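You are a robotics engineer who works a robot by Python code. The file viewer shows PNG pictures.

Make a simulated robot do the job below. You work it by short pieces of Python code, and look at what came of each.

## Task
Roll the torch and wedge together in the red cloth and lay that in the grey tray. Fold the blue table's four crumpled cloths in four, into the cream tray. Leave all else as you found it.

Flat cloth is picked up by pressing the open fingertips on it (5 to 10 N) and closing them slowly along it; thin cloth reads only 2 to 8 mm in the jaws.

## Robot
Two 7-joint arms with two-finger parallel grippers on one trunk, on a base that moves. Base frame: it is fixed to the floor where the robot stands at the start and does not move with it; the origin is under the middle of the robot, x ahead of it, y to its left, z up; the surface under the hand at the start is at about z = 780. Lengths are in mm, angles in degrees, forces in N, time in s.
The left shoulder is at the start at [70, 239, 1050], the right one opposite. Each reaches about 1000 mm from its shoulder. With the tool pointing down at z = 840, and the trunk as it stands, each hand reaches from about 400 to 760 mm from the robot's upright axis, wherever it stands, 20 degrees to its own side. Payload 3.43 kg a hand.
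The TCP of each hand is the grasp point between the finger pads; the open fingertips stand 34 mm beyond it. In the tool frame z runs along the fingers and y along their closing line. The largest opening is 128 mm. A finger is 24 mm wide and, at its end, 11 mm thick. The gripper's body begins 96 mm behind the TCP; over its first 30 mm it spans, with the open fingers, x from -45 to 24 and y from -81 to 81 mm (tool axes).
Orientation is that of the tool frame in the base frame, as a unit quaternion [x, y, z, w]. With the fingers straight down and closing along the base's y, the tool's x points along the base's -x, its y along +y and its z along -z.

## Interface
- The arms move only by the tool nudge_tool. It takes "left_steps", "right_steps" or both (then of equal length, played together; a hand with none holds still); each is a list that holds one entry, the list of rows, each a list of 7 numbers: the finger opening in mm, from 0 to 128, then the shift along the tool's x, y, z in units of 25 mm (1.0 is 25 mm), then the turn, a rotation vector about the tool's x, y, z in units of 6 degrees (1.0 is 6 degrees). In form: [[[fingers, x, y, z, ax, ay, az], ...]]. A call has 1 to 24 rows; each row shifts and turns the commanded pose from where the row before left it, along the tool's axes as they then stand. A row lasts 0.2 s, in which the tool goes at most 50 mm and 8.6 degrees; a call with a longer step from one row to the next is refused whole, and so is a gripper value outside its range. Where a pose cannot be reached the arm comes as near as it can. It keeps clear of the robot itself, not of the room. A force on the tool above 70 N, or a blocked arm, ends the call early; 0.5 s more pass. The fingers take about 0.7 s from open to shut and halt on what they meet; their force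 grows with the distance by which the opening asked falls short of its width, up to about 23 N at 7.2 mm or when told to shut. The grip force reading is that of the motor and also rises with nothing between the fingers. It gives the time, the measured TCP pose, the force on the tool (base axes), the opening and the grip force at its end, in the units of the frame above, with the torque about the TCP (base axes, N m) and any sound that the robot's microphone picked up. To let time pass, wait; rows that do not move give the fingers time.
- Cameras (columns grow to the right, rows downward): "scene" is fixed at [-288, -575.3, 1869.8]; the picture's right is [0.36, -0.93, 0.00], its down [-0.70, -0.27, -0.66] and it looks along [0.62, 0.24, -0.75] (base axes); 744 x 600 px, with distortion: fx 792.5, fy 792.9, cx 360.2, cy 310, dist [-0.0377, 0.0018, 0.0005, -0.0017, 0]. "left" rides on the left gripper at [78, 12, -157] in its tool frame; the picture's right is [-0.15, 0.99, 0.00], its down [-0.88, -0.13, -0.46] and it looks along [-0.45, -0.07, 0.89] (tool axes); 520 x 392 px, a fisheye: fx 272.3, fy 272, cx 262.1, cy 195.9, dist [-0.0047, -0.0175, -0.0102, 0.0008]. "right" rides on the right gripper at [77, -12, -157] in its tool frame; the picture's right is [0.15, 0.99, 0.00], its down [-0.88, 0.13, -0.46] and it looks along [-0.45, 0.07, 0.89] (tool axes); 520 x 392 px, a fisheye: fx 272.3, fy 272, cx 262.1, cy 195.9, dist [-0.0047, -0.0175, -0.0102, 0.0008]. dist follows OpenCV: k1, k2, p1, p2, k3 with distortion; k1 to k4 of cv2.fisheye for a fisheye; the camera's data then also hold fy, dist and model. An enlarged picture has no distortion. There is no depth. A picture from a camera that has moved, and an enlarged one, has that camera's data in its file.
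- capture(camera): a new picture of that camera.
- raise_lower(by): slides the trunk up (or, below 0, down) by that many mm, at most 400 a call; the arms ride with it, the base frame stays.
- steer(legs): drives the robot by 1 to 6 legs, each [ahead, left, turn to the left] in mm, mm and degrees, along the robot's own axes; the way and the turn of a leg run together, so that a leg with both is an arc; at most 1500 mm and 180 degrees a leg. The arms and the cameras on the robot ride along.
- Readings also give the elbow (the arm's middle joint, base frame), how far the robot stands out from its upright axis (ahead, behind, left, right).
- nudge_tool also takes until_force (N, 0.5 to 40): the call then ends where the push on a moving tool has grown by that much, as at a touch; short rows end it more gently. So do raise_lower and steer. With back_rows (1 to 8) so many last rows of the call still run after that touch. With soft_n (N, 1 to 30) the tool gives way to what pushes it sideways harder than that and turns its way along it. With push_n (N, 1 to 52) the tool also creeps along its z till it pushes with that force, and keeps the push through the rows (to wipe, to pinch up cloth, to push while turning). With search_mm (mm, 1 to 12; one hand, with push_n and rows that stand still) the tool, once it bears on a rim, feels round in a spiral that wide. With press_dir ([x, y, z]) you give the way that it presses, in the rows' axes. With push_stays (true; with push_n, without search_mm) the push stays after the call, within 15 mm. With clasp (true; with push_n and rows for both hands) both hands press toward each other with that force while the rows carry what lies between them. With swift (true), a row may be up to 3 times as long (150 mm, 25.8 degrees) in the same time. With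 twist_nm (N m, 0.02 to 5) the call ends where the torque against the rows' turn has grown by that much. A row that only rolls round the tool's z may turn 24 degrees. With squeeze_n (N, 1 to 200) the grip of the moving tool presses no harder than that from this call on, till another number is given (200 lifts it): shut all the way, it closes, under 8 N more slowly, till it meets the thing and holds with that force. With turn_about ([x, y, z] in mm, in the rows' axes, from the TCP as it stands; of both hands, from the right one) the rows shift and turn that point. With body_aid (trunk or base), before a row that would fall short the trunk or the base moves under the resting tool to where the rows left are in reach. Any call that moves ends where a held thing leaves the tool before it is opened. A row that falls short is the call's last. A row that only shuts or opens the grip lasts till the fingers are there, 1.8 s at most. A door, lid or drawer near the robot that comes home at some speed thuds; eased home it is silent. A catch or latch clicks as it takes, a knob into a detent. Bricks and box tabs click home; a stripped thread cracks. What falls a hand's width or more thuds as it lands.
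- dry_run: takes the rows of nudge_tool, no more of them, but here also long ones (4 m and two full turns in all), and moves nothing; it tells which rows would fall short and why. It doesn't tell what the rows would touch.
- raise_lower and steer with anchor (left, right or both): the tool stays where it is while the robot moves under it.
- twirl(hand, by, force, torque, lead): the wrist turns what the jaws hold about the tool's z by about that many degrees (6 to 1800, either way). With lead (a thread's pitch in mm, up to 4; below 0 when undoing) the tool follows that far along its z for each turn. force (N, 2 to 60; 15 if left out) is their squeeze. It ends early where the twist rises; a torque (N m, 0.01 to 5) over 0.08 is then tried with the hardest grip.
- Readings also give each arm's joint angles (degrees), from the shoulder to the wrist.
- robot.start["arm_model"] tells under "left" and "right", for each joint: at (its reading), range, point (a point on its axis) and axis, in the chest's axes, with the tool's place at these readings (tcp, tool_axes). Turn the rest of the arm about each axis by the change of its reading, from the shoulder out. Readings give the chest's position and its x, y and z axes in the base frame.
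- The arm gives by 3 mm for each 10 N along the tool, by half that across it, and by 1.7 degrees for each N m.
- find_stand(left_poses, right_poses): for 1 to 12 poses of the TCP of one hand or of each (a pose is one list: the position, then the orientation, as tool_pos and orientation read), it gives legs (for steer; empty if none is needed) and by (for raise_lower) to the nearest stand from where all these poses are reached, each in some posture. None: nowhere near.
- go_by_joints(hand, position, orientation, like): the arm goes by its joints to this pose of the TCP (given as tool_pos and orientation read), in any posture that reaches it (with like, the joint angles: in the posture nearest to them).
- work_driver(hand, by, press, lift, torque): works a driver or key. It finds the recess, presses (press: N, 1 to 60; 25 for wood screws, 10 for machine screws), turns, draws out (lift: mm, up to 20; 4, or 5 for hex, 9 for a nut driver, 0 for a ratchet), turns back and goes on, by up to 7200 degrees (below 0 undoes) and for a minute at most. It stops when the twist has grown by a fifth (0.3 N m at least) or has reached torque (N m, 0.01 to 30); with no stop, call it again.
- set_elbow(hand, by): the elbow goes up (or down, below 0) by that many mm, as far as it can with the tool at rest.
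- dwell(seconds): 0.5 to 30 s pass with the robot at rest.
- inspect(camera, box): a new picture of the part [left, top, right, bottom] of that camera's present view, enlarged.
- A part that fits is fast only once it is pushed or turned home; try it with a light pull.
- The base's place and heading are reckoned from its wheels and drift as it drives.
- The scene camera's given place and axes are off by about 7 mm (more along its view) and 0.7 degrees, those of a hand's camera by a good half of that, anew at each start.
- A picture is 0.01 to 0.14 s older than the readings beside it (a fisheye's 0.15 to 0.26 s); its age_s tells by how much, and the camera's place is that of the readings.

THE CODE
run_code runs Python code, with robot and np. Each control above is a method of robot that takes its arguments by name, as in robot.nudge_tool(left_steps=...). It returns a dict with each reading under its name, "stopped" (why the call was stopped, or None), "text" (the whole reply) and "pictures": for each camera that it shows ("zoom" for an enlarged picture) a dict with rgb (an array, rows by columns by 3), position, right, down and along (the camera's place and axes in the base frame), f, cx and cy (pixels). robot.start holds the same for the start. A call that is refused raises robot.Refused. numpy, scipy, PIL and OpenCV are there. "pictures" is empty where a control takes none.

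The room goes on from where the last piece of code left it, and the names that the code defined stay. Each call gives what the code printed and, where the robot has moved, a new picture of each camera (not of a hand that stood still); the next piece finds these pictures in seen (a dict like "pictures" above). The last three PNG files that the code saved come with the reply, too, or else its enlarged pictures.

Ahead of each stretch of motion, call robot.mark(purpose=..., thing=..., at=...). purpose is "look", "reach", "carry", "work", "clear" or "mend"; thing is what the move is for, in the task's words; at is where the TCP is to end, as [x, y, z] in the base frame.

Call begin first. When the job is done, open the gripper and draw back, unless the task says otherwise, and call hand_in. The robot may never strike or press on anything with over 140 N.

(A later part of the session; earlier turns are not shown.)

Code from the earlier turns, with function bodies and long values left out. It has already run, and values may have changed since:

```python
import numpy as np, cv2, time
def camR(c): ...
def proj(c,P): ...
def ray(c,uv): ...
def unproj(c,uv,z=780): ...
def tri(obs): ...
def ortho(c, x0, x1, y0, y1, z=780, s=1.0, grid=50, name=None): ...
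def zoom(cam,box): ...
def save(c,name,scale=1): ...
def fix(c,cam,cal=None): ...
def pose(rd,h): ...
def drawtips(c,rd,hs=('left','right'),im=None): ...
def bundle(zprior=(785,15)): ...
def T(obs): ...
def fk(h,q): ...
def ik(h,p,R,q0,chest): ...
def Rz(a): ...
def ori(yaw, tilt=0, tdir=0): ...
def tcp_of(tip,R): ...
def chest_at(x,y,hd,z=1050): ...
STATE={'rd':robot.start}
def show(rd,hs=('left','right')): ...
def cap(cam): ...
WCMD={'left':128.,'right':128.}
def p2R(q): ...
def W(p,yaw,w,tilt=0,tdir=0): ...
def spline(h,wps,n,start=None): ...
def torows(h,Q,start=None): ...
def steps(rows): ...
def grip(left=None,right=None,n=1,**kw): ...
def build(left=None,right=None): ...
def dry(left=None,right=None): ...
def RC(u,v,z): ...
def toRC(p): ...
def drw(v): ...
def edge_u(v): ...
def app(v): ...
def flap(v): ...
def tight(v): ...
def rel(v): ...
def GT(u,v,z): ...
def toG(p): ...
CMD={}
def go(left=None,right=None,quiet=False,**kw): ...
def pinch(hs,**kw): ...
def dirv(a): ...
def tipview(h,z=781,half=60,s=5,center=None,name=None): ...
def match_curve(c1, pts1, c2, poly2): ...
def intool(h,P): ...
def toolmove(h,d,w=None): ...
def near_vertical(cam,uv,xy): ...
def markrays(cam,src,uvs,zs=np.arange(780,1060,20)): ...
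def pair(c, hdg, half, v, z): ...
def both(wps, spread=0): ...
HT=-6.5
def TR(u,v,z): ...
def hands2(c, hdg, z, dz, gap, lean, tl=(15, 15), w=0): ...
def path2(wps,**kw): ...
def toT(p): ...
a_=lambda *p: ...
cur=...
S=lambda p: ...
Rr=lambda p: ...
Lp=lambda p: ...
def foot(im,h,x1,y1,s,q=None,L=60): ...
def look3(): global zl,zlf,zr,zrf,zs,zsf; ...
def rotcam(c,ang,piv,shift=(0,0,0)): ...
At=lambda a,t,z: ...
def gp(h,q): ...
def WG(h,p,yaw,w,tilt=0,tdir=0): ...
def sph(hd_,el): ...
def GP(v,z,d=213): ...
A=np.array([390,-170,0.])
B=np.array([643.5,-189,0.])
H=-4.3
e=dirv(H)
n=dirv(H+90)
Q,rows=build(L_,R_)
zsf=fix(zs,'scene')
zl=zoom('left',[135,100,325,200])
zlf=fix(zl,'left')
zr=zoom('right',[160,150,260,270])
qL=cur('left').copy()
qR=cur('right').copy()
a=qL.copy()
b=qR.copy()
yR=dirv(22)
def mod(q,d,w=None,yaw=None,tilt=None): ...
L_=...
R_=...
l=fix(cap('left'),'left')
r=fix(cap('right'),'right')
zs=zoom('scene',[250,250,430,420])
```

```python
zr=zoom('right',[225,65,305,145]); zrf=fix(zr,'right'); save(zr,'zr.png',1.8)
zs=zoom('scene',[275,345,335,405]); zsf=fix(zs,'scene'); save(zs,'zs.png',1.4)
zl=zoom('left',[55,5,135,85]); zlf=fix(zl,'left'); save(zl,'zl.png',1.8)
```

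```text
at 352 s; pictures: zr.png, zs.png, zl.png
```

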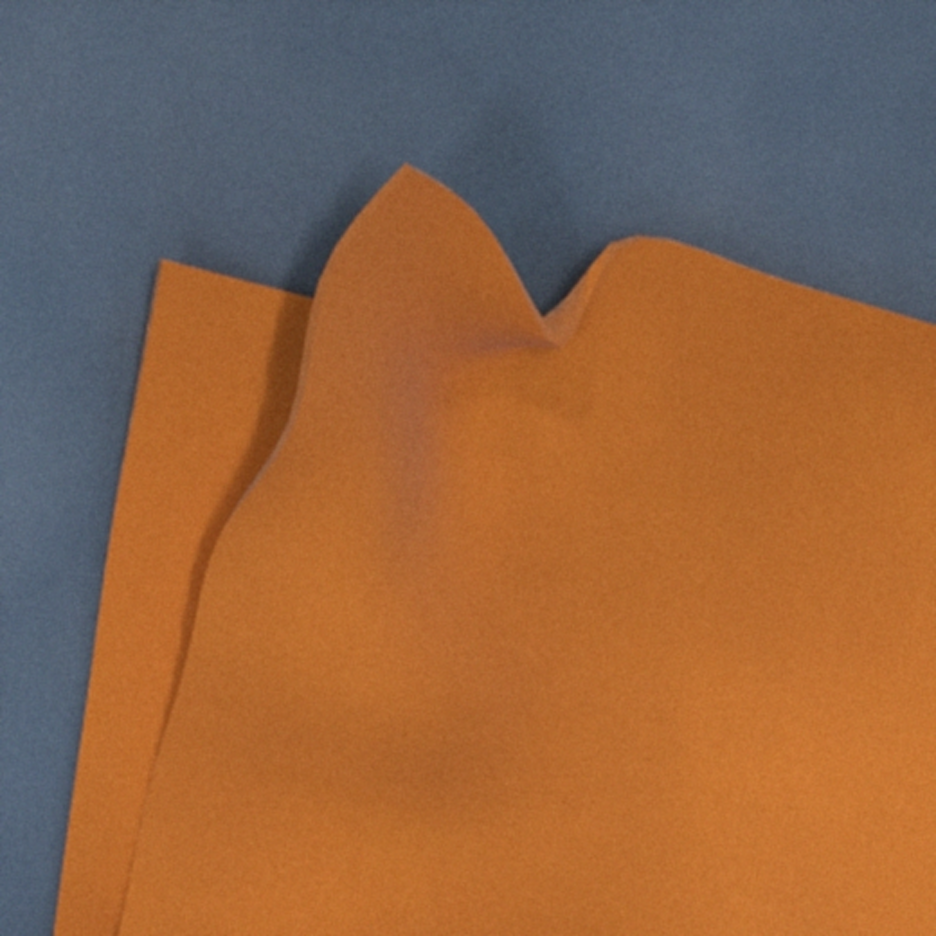

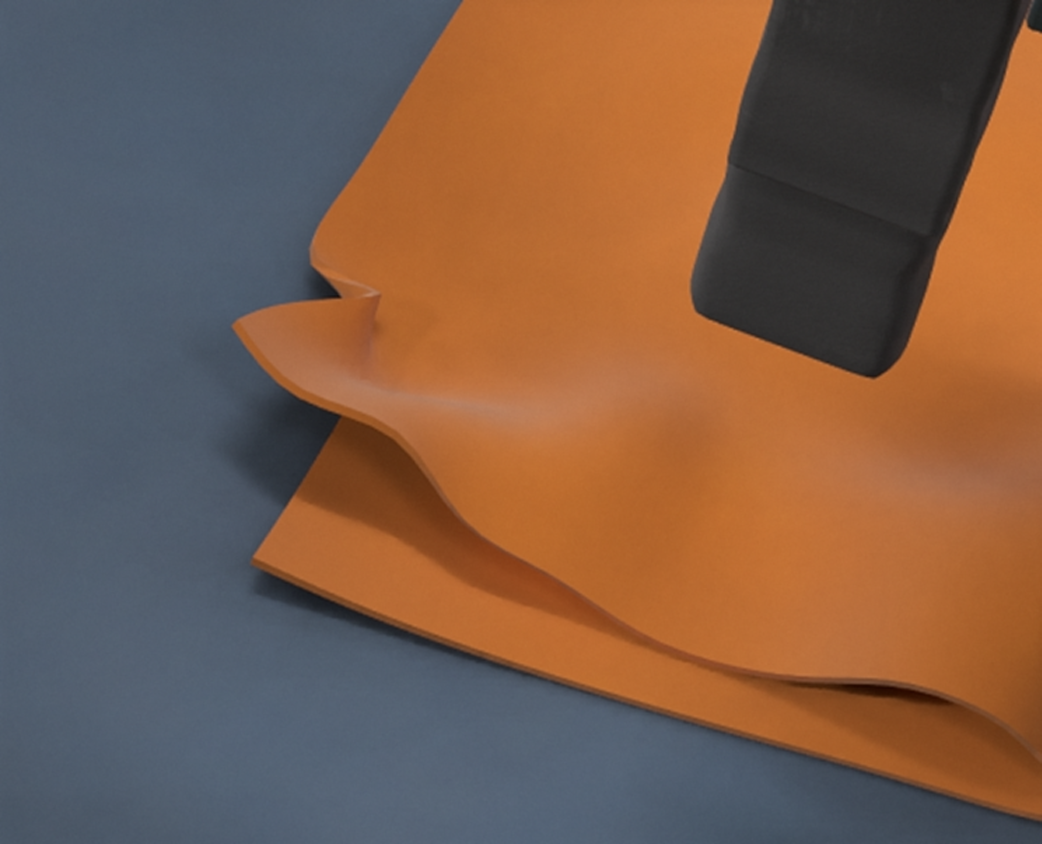

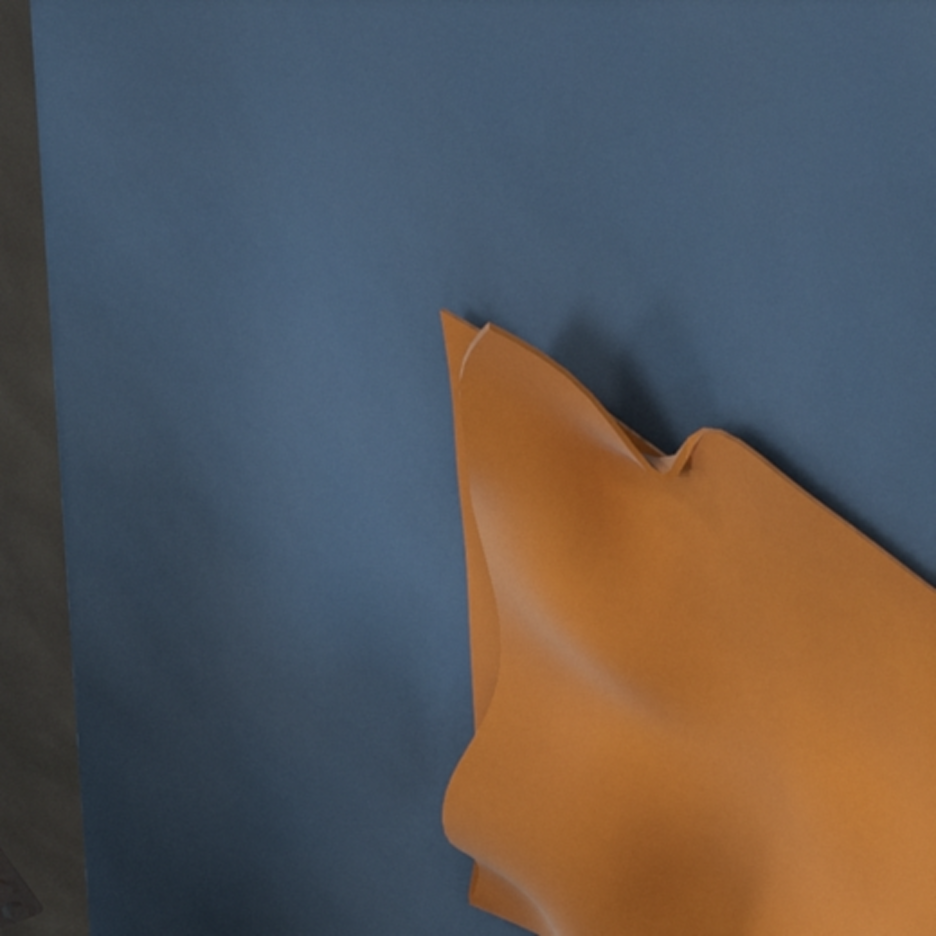

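```python
for nm,a_r,a_s,a_l in [('corner',(406,165),(233,326),(490,325)),('low',(160,260),(253,562),(442,311)),('kink',(558,345),(380,294),(668,477)),('foot',(612,242),(312,262),(703,431)),('mid',(475,210),(275,304),(570,372))]:
    print(nm,T([(zrf,Lp(a_r)),(zsf,S(a_s)),(zlf,Lp(a_l))]))
print(match_curve(zsf,[S(p) for p in [(275,380),(310,402),(350,414),(400,440),(460,520),(560,580),(660,645),(790,680),(900,685),(1000,725)]],zrf,[Lp(p) for p in [(406,165),(345,232),(318,290),(295,410),(272,455),(228,520),(200,600),(180,690),(150,780),(120,935)]]))
zl2=zoom('left',[92,32,122,57]); save(zl2,'zl2.png',1.5)
zr2=zoom('right',[255,75,290,105]); save(zr2,'zr2.png',1.5)
```

```text
corner (array([ 408.9, -173. ,  801.2]), [1.1, 0.7, 1.3])
low (array([ 389.1, -183.5,  784.4]), [1.1, 0.6, 1.3])
kink (array([ 427.9, -182.4,  788.1]), [1.3, 0.8, 1.0])
foot (array([ 431.1, -172.1,  786. ]), [1.2, 0.7, 1.4])
mid (array([ 416.7, -174.1,  795.8]), [1.5, 0.8, 1.1])
[[ 403.3 -180.6  802.1    0. ]
 [ 402.1 -185.7  801.6    0. ]
 [ 402.1 -190.9  801.9    0. ]
 [ 401.5 -197.6  800.8    0. ]
 [ 398.3 -206.4  793.4    0. ]
 [ 397.2 -219.6  789.5    0. ]
 [ 396.1 -232.8  784.6    0. ]
 [ 396.8 -247.5  783.6    1.5]
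 [ 400.3 -253.3  779.     7.9]
 [ 403.3 -258.9  768.1   13.3]]
at 352 s; pictures: zl2.png, zr2.png
```

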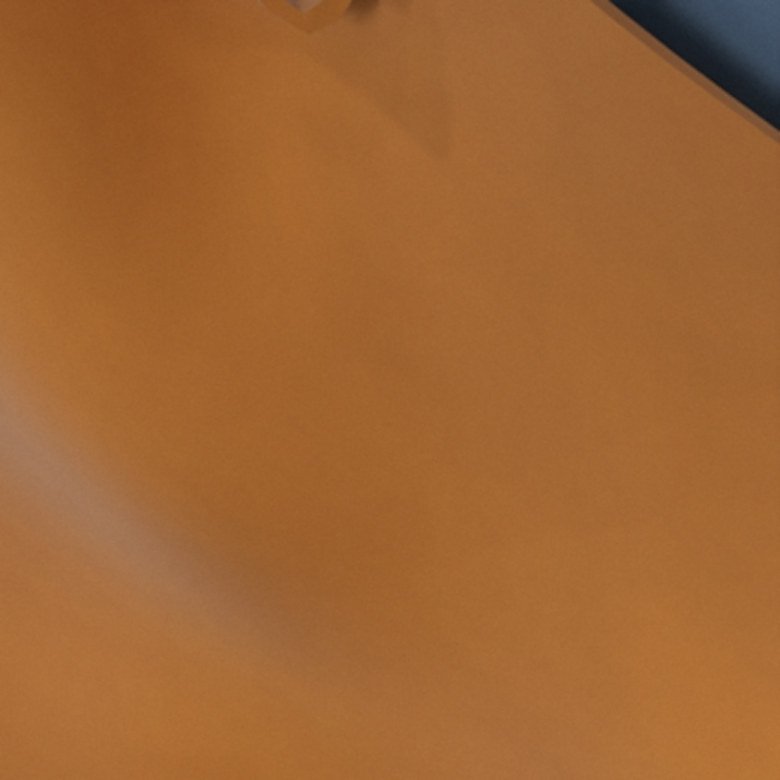

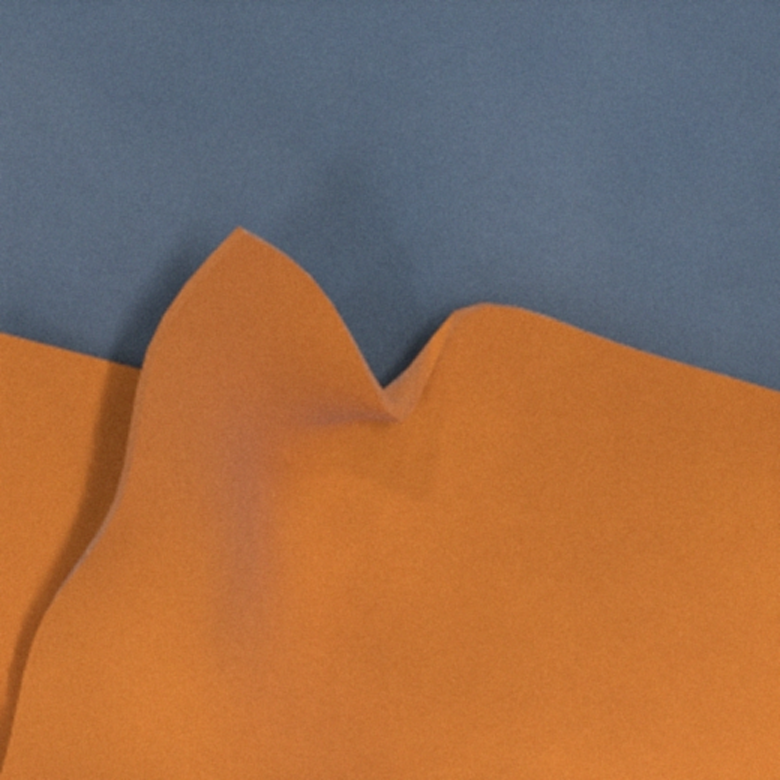

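```python
robot.mark(purpose='mend',thing='orange cloth (smooth the tucked corner)',at=[384,-187,818])
L_=[(6,W((595,-190,822),-68,54,12,-85)),(12,W((585,-192,788),-80,54,10,-90))]
R_=[(6,W((424,-186,826),-85,6,8,55)),(9,W((417,-181,802),-85,4,6,45)),(12,W((409,-180,788),-85,4,6,45))]
dry(L_,R_); go(L_,R_)
def stroke(moves,push=4,pre=3,n=8,post=1):
    a={}
    for h,d in moves.items():
        R=pose(STATE['rd'],h)[1]; s_=R.inv().apply(np.array(d,float))/25/n; w=float(WCMD[h])
        a[h+'_steps']=[[[w,0,0,0,0,0,0]]*pre+[[w]+s_.tolist()+[0,0,0]]*n+[[w,0,0,0,0,0,0]]*post]; CMD.pop(h,None)
    return show(robot.nudge_tool(**a,push_n=push),list(moves))
stroke({'left':[0,0,0],'right':25*dirv(188)},push=4.5)
zs=zoom('scene',[262,335,352,415]); save(zs,'zs.png',1.2)
zl=zoom('left',[20,60,200,220]); save(zl,'zl.png',1.6)
zr=zoom('right',[215,110,375,240]); save(zr,'zr.png',1.6)
```

```text
12 rows every row is in reach
rows 12 t 354.4 stopped: None
  left tip [ 584.3 -191.3  788.1] z [-0.01 -0.17 -0.98] y [ 0.98  0.17 -0.04] w 53.6 g 0.0 F [0.7, -0.1, -0.5] q [107, 23, -114, 101, 105, -61, -2]
  right tip [ 408.8 -180.1  788.4] z [ 0.07  0.08 -0.99] y [0.99 0.09 0.08] w 3.2 g 0.1 F [-0.4, 0.5, 0.5] q [100, 14, -99, 126, -92, 76, 10]
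t 357.0 stopped: None
  left tip [ 584.6 -192.4  785. ] z [-0.   -0.17 -0.99] y [ 0.98  0.18 -0.03] w 53.6 g 0.1 F [-1.1, 0.9, 5.0] q [107, 23, -114, 101, 105, -61, -1]
  right tip [ 385.4 -182.7  783.2] z [ 0.08  0.08 -0.99] y [0.99 0.09 0.08] w 2.8 g 0.1 F [2.1, 0.6, 4.2] q [100, 14, -100, 130, -93, 76, 14]
at 357 s; pictures: scene, right, left, zs.png, zl.png, zr.png
```

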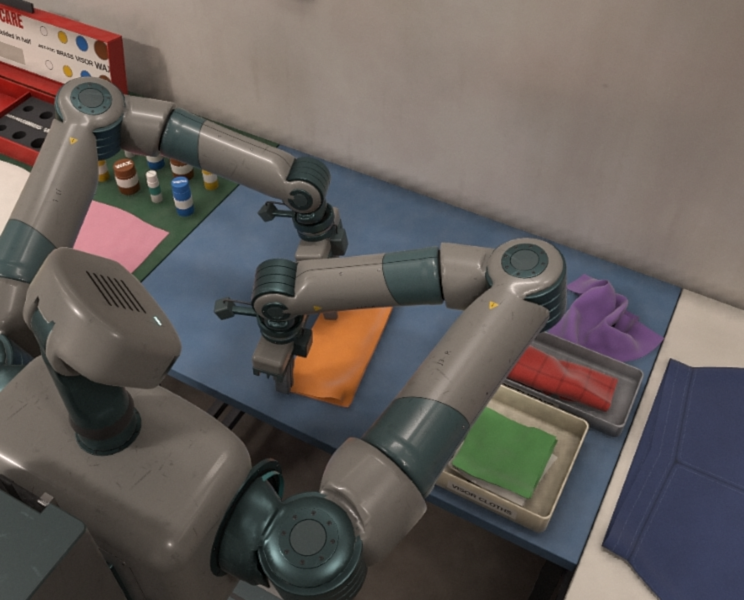

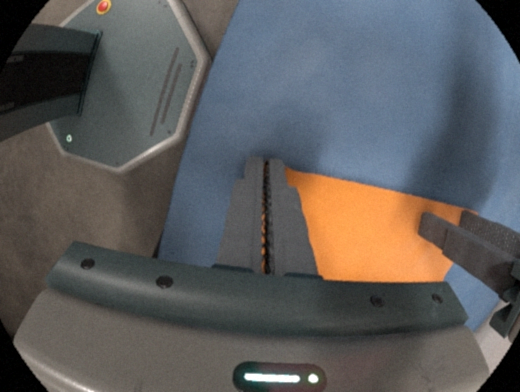

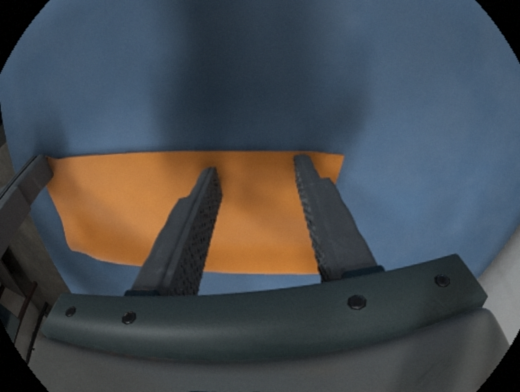

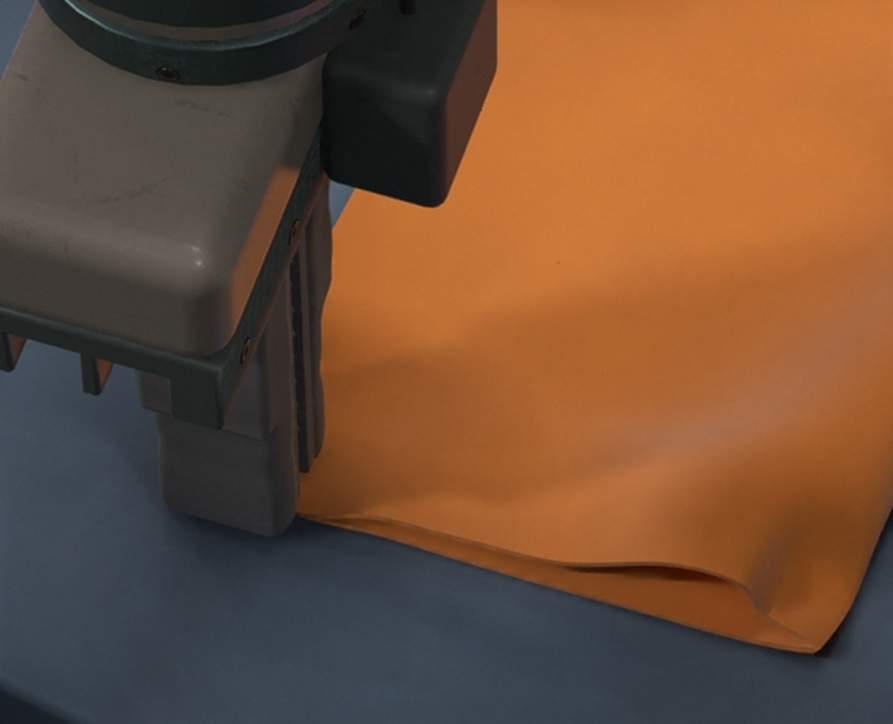

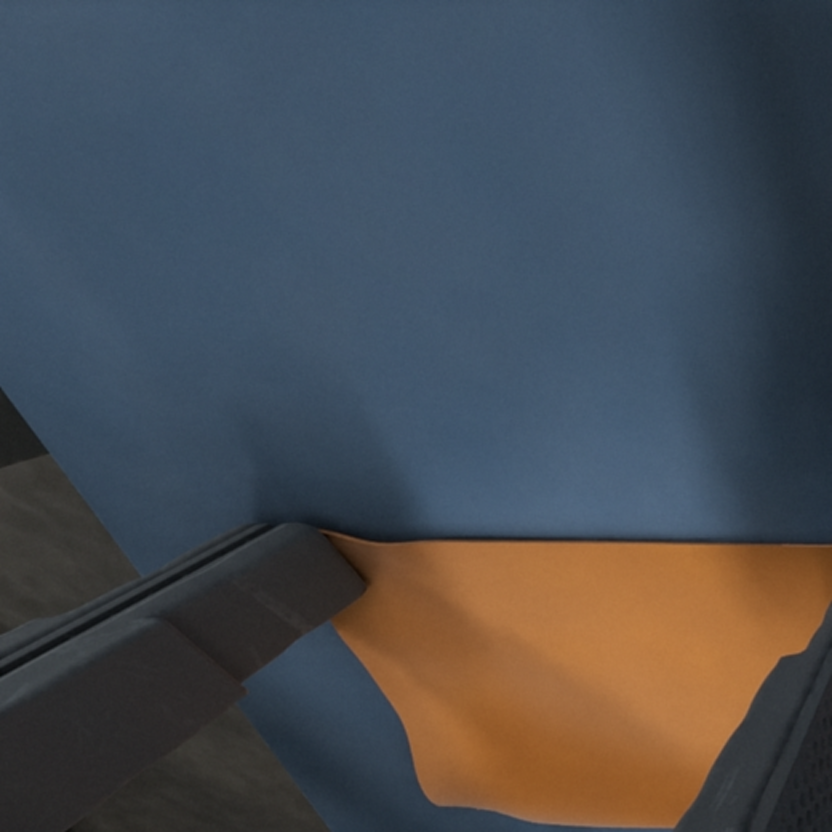

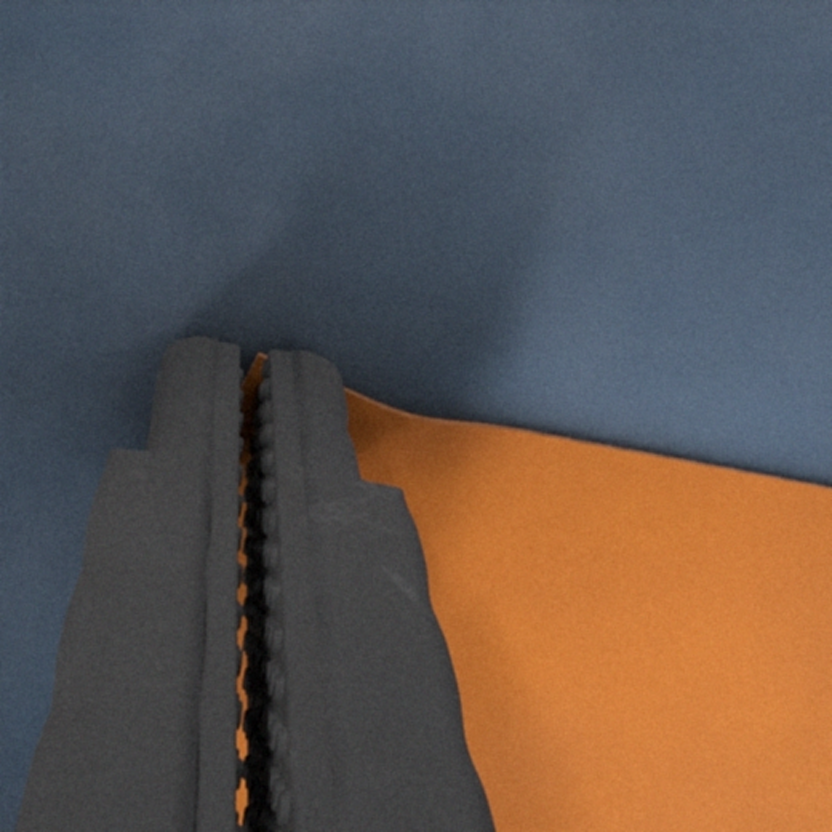

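```python
robot.mark(purpose='reach',thing='middle of the orange strip',at=[517,-193,825])
def h2(c,hdg,z,lean=0,w=0,gap=74.5,tl=(14,14)): return hands2(np.array(c),hdg,z,0,gap,lean,tl,w)
lq,rq=h2((517,-238),0,793,w=56); print(lq.round(1),rq.round(1))
qL=cur('left'); qR=cur('right')
L_=[(3,mod(qL,[0,0,18])),(8,mod(lq,[45,4,22])),(12,mod(lq,[6,0,14])),(15,lq)]
R_=[(3,mod(qR,[-1,-2,24],8)),(8,mod(rq,[-85,8,32],36)),(12,mod(rq,[-14,0,16],56)),(15,rq)]
dry(L_,R_); go(L_,R_); time.sleep(1)
s=fix(cap('scene'),'scene'); l=fix(cap('left'),'left'); r=fix(cap('right'),'right')
save(np.hstack([ortho(l,360,680,-330,-140,z=785,s=3),ortho(r,360,680,-330,-140,z=785,s=3)]),'o.png')
zs=zoom('scene',[262,290,412,420]); save(zs,'zs.png',1.4)
```

```text
[ 517.  -200.8  793.   -90.     0.   -14.    56. ] [ 517.  -275.2  793.   -90.     0.    14.    56. ]
15 rows every row is in reach
rows 15 t 360.9 stopped: None
  left tip [ 516.9 -201.   791.6] z [-0.   -0.24 -0.97] y [ 1.  0. -0.] w 56.8 g 0.0 F [0.0, -0.4, -1.3] q [108, 26, -112, 114, 99, -57, 1]
  right tip [ 516.3 -276.2  791.9] z [-0.01  0.23 -0.97] y [ 1.    0.   -0.01] w 55.6 g 0.1 F [-0.5, -0.1, 0.9] q [95, 32, -96, 111, -82, 72, -19]
at 361 s; pictures: scene, right, left, o.png, zs.png
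```

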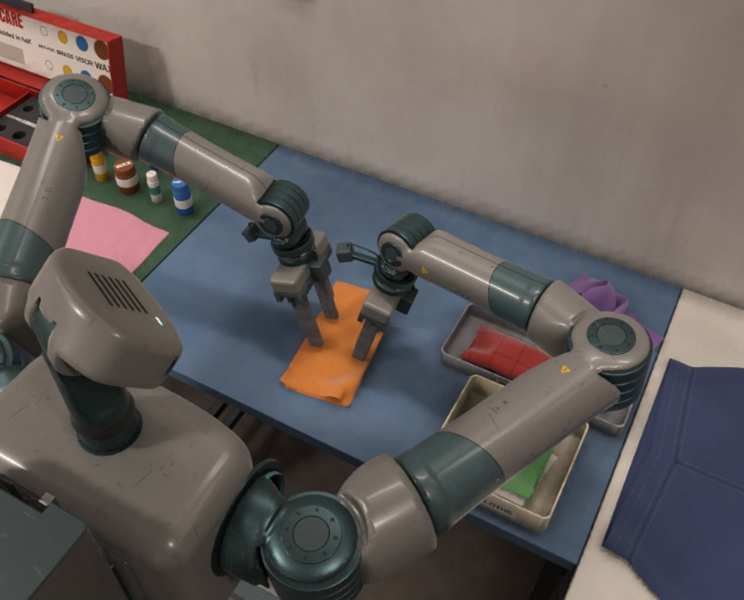

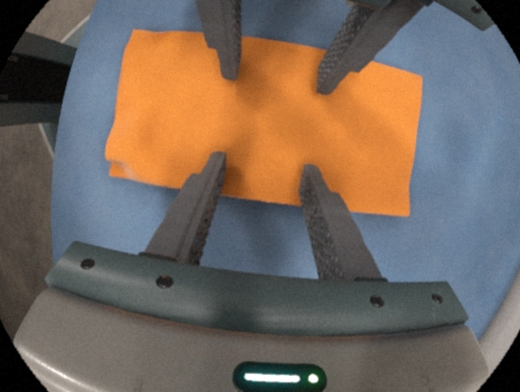

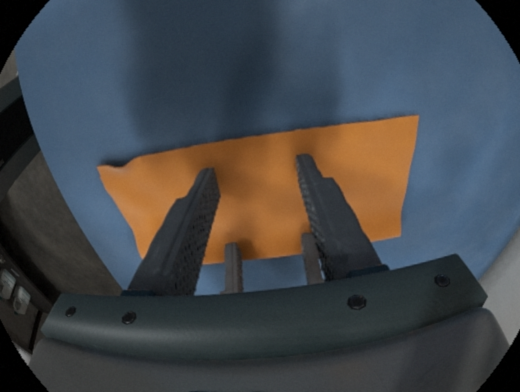

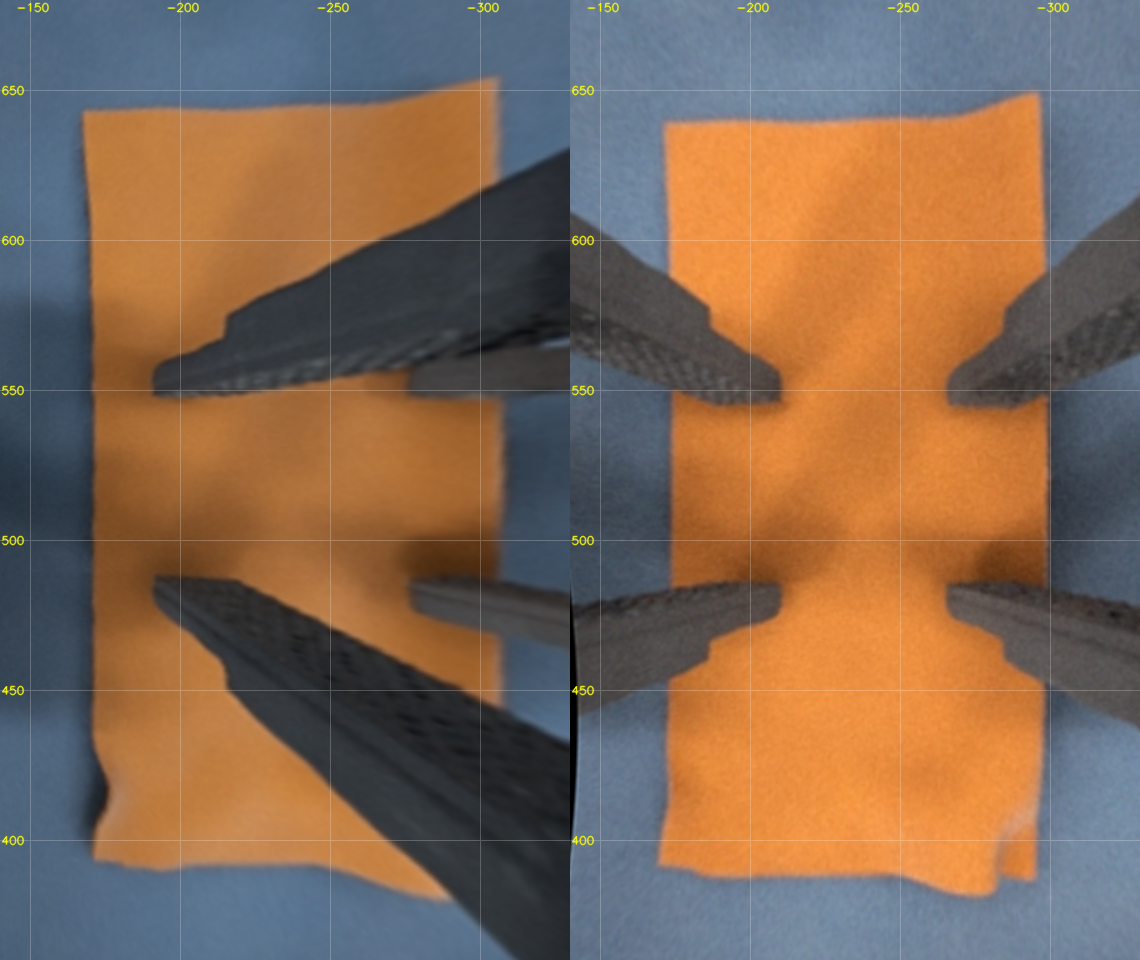

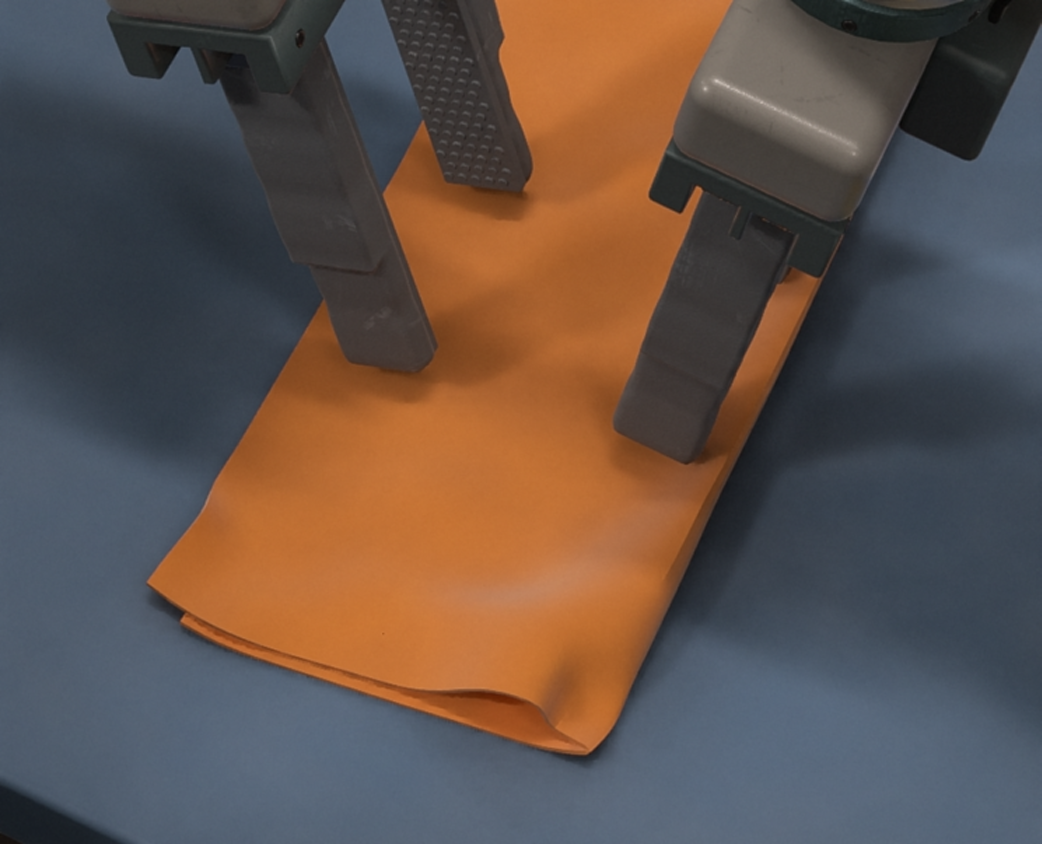

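```python
robot.mark(purpose='work',thing='orange cloth (pinch its middle)',at=[516,-193,820])
pinch(['left','right'],shift={'left':[-1,-1,0],'right':[-0.5,-0.5,0]},push=9,step=4.5,pre=4)
zs=zoom('scene',[262,280,412,410]); save(zs,'zs.png',1.4)
zl=zoom('left',[150,90,370,280]); save(zl,'zl.png',1.8)
zr=zoom('right',[140,20,400,230]); save(zr,'zr.png',1.8)
```

```text
t 367.5 stopped: None
  left tip [ 515.9 -204.9  785.1] z [ 0.   -0.24 -0.97] y [1. 0. 0.] w 4.0 g 22.7 F [1.9, -0.2, 9.5] q [107, 26, -112, 114, 97, -56, 2]
  right tip [ 515.7 -272.8  784.5] z [-0.    0.24 -0.97] y [ 1.   -0.01 -0.  ] w 3.6 g 22.9 F [-0.5, 0.3, 8.8] q [94, 32, -96, 111, -84, 72, -18]
at 368 s; pictures: scene, right, left, zs.png, zl.png, zr.png
```

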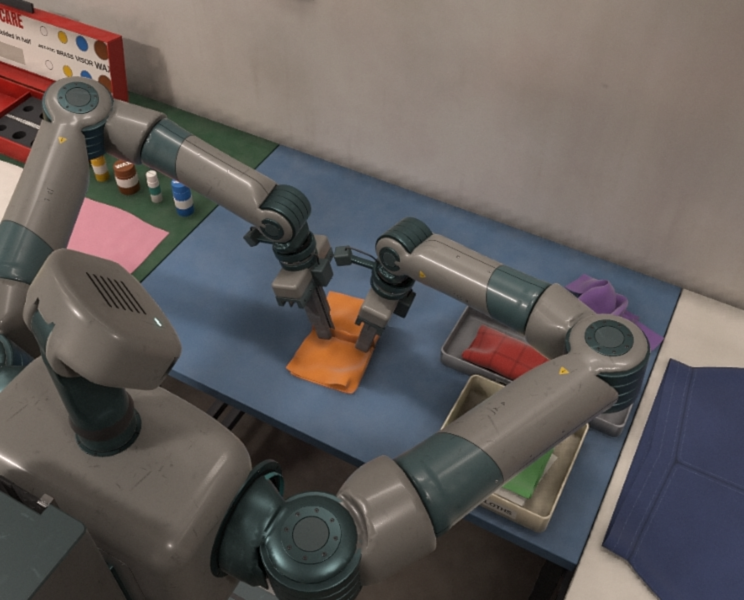

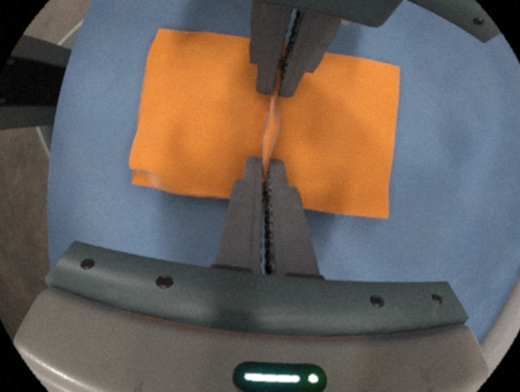

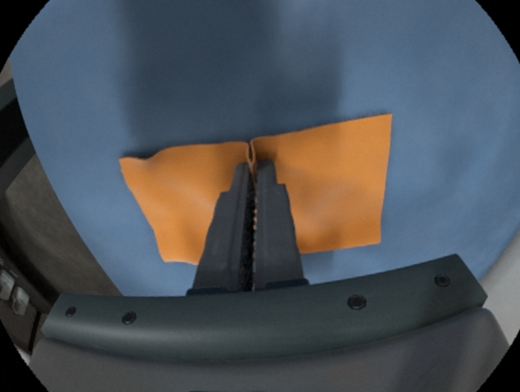

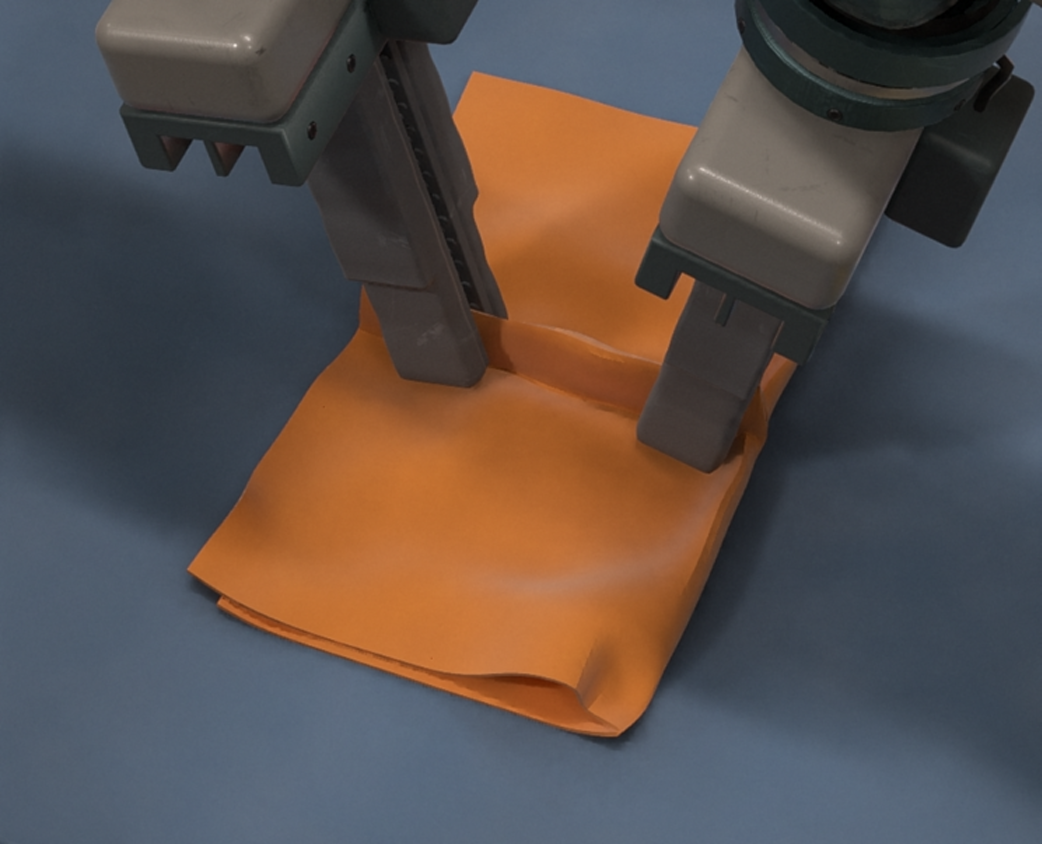

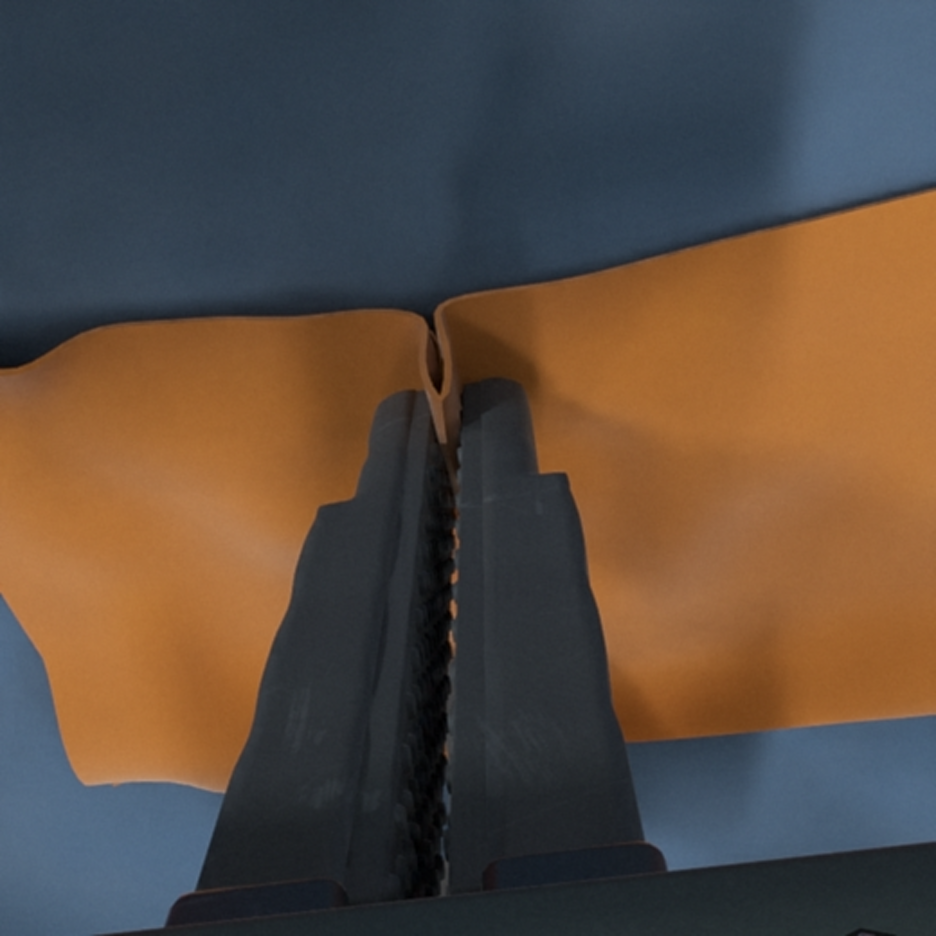

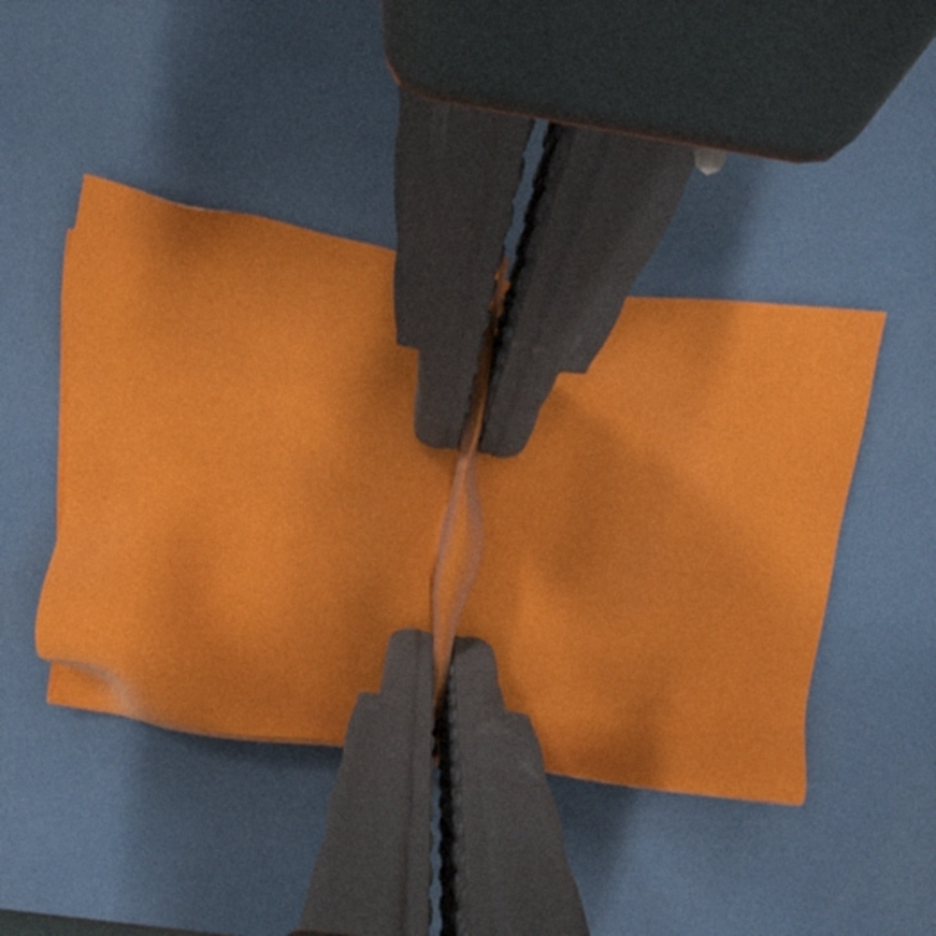

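```python
KW=dict(dz=0,gap=68,tl=(14,14))
L_,R_=path2([(7,np.array((516,-239)),0,895,0),(12,np.array((545,-310)),-2,945,-3),(17,TR(125,90,0),-5,952,-8),(22,TR(124,0,0),HT,947,-12)],**KW)
dry(L_,R_)
robot.mark(purpose='carry',thing='orange cloth',at=[505,-530,980])
go(L_,R_); time.sleep(2.5)
s=fix(cap('scene'),'scene'); u=proj(s,TR(124,0,890)); zs=zoom('scene',[u[0]-90,u[1]-80,u[0]+90,u[1]+110]); save(zs,'zs.png',1.4)
l=cap('left'); save(l,'l.png',2); r=cap('right'); save(r,'r.png',2)
```

```text
22 rows every row is in reach
rows 22 t 373.0 stopped: None
  left tip [ 514.  -539.7  944.7] z [ 0.17 -0.26 -0.95] y [ 0.97 -0.11  0.2 ] w 3.6 g 23.2 F [1.1, -0.3, -0.7] q [116, -17, -100, 68, 110, -68, -8]
  right tip [ 507.8 -606.8  945.7] z [ 0.22  0.22 -0.95] y [ 0.97 -0.1   0.2 ] w 3.6 g 23.0 F [-0.4, 0.6, -0.3] q [106, 68, -86, 107, -76, 88, -52]
at 373 s; pictures: scene, right, left, zs.png, l.png, r.png
```

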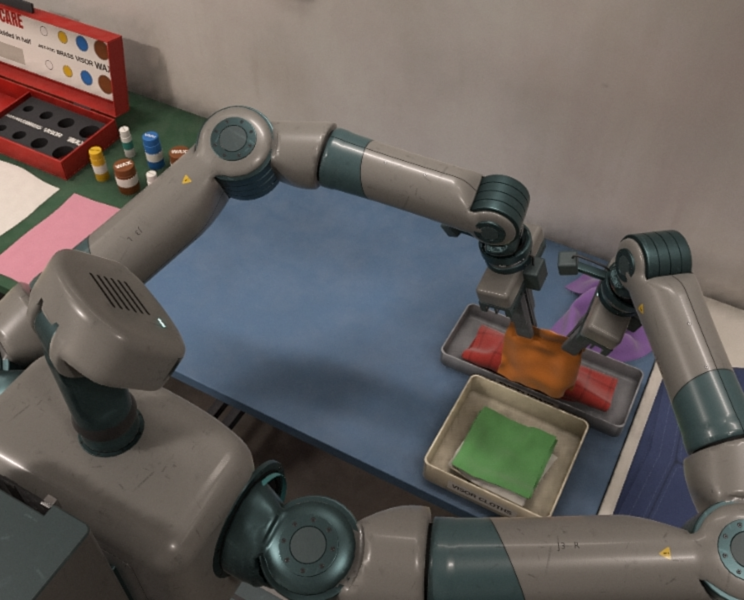

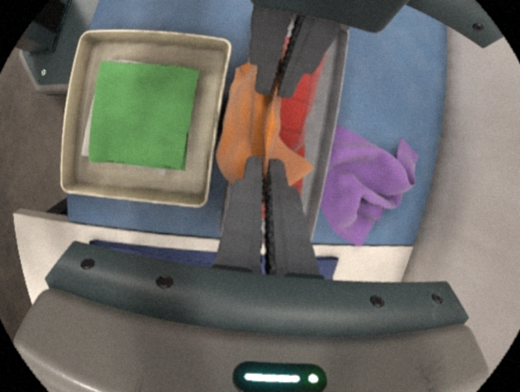

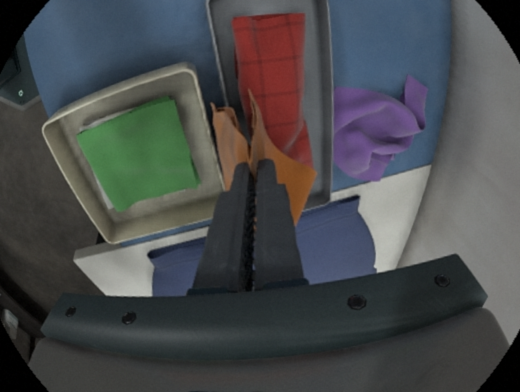

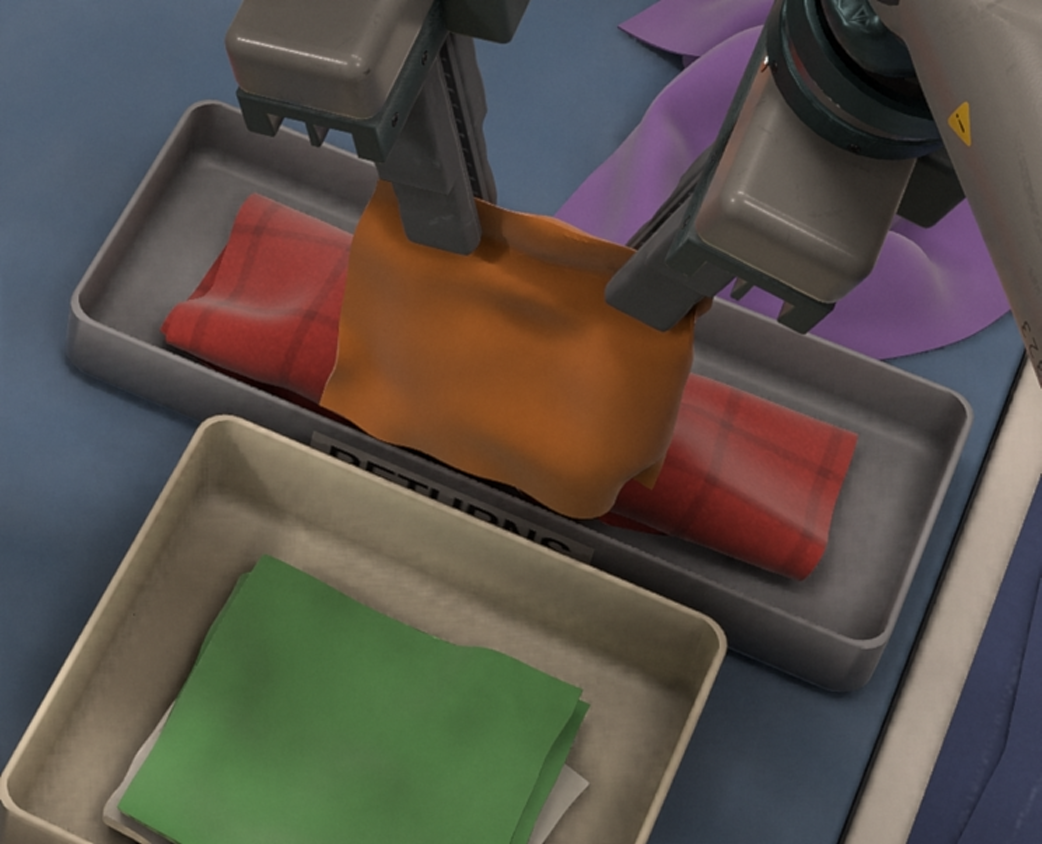

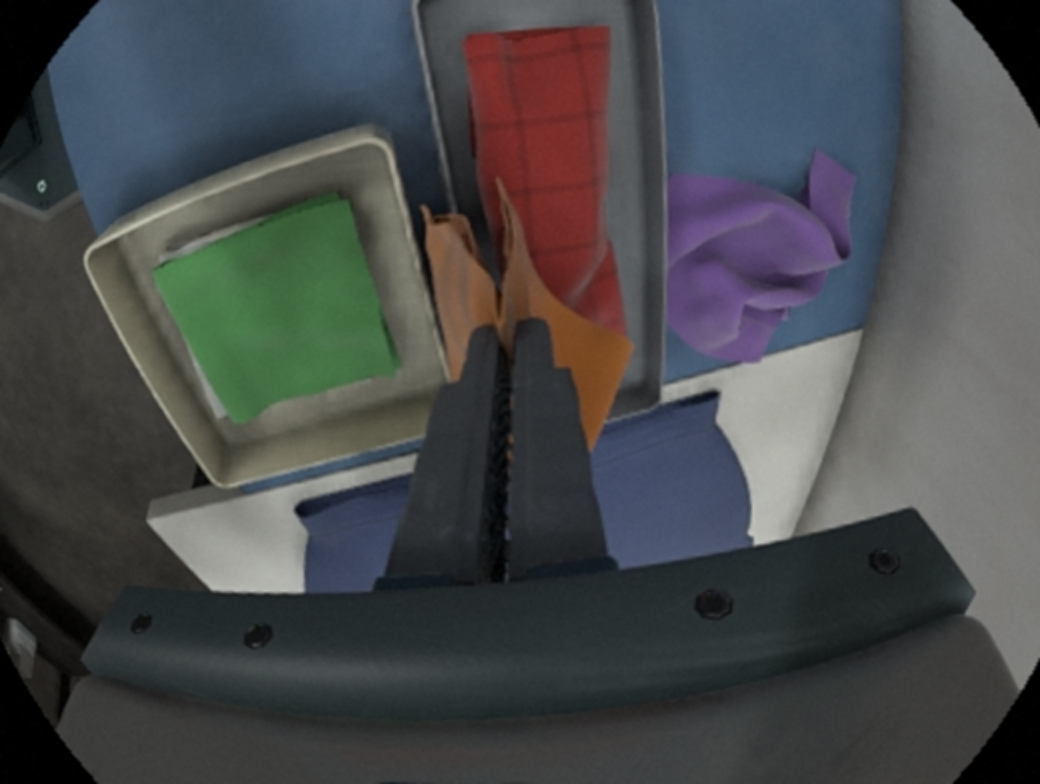

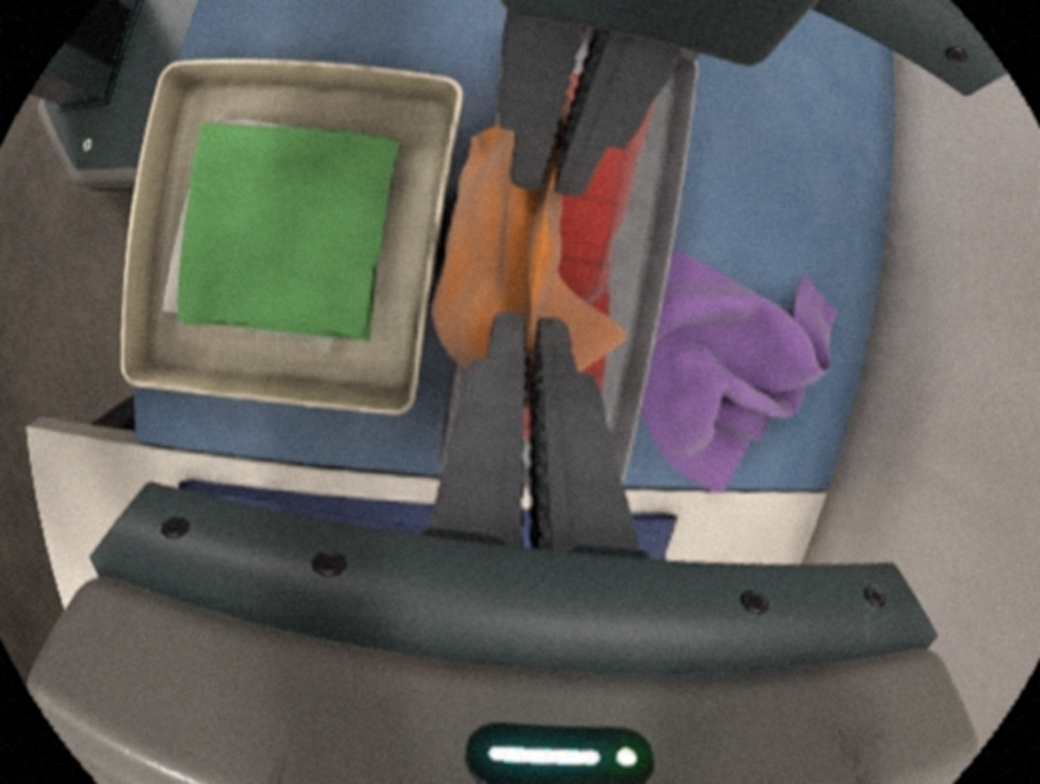

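```python
zsf=fix(zs,'scene'); zr=zoom('right',[190,50,330,200]); zrf=fix(zr,'right'); save(zr,'zr.png',2)
zl=zoom('left',[180,70,330,230]); zlf=fix(zl,'left'); save(zl,'zl.png',2)
rf=fix(r,'right'); lf=fix(l,'left')
print(toT(match_curve(zsf,[S(p) for p in [(322,403),(380,440),(440,452),(500,480),(560,510),(595,518)]],rf,[Rr(p) for p in [(472,138),(462,190),(445,255),(434,305),(440,340),(462,368)]])[:,:3]))
for nm,a_s,a_r,a_l in [('g far left',(260,556),(398,141),(347,200)),('g far right',(582,689),(370,338),(392,373)),('g near left',(120,802),(203,124),(156,268))]:
    p_,e_=T([(zsf,S(a_s)),(rf,Rr(a_r)),(lf,Rr(a_l))]); print(nm,toT(p_),e_)
```

```text
[[103.7  59.6 847.1]
 [103.7  36.5 839.7]
 [100.7  14.2 850.5]
 [ 98.   -8.9 852. ]
 [ 96.1 -31.9 851.6]
 [ 99.5 -43.8 850.5]]
g far left [[ 65.1  61.2 798.7]] [0.7, 1.1, 1.8]
g far right [[ 61.3 -60.7 804.8]] [0.5, 1.9, 2.3]
g near left [[-59.   64.1 807.3]] [0.7, 2.4, 2.1]
at 373 s; pictures: zr.png, zl.png
```

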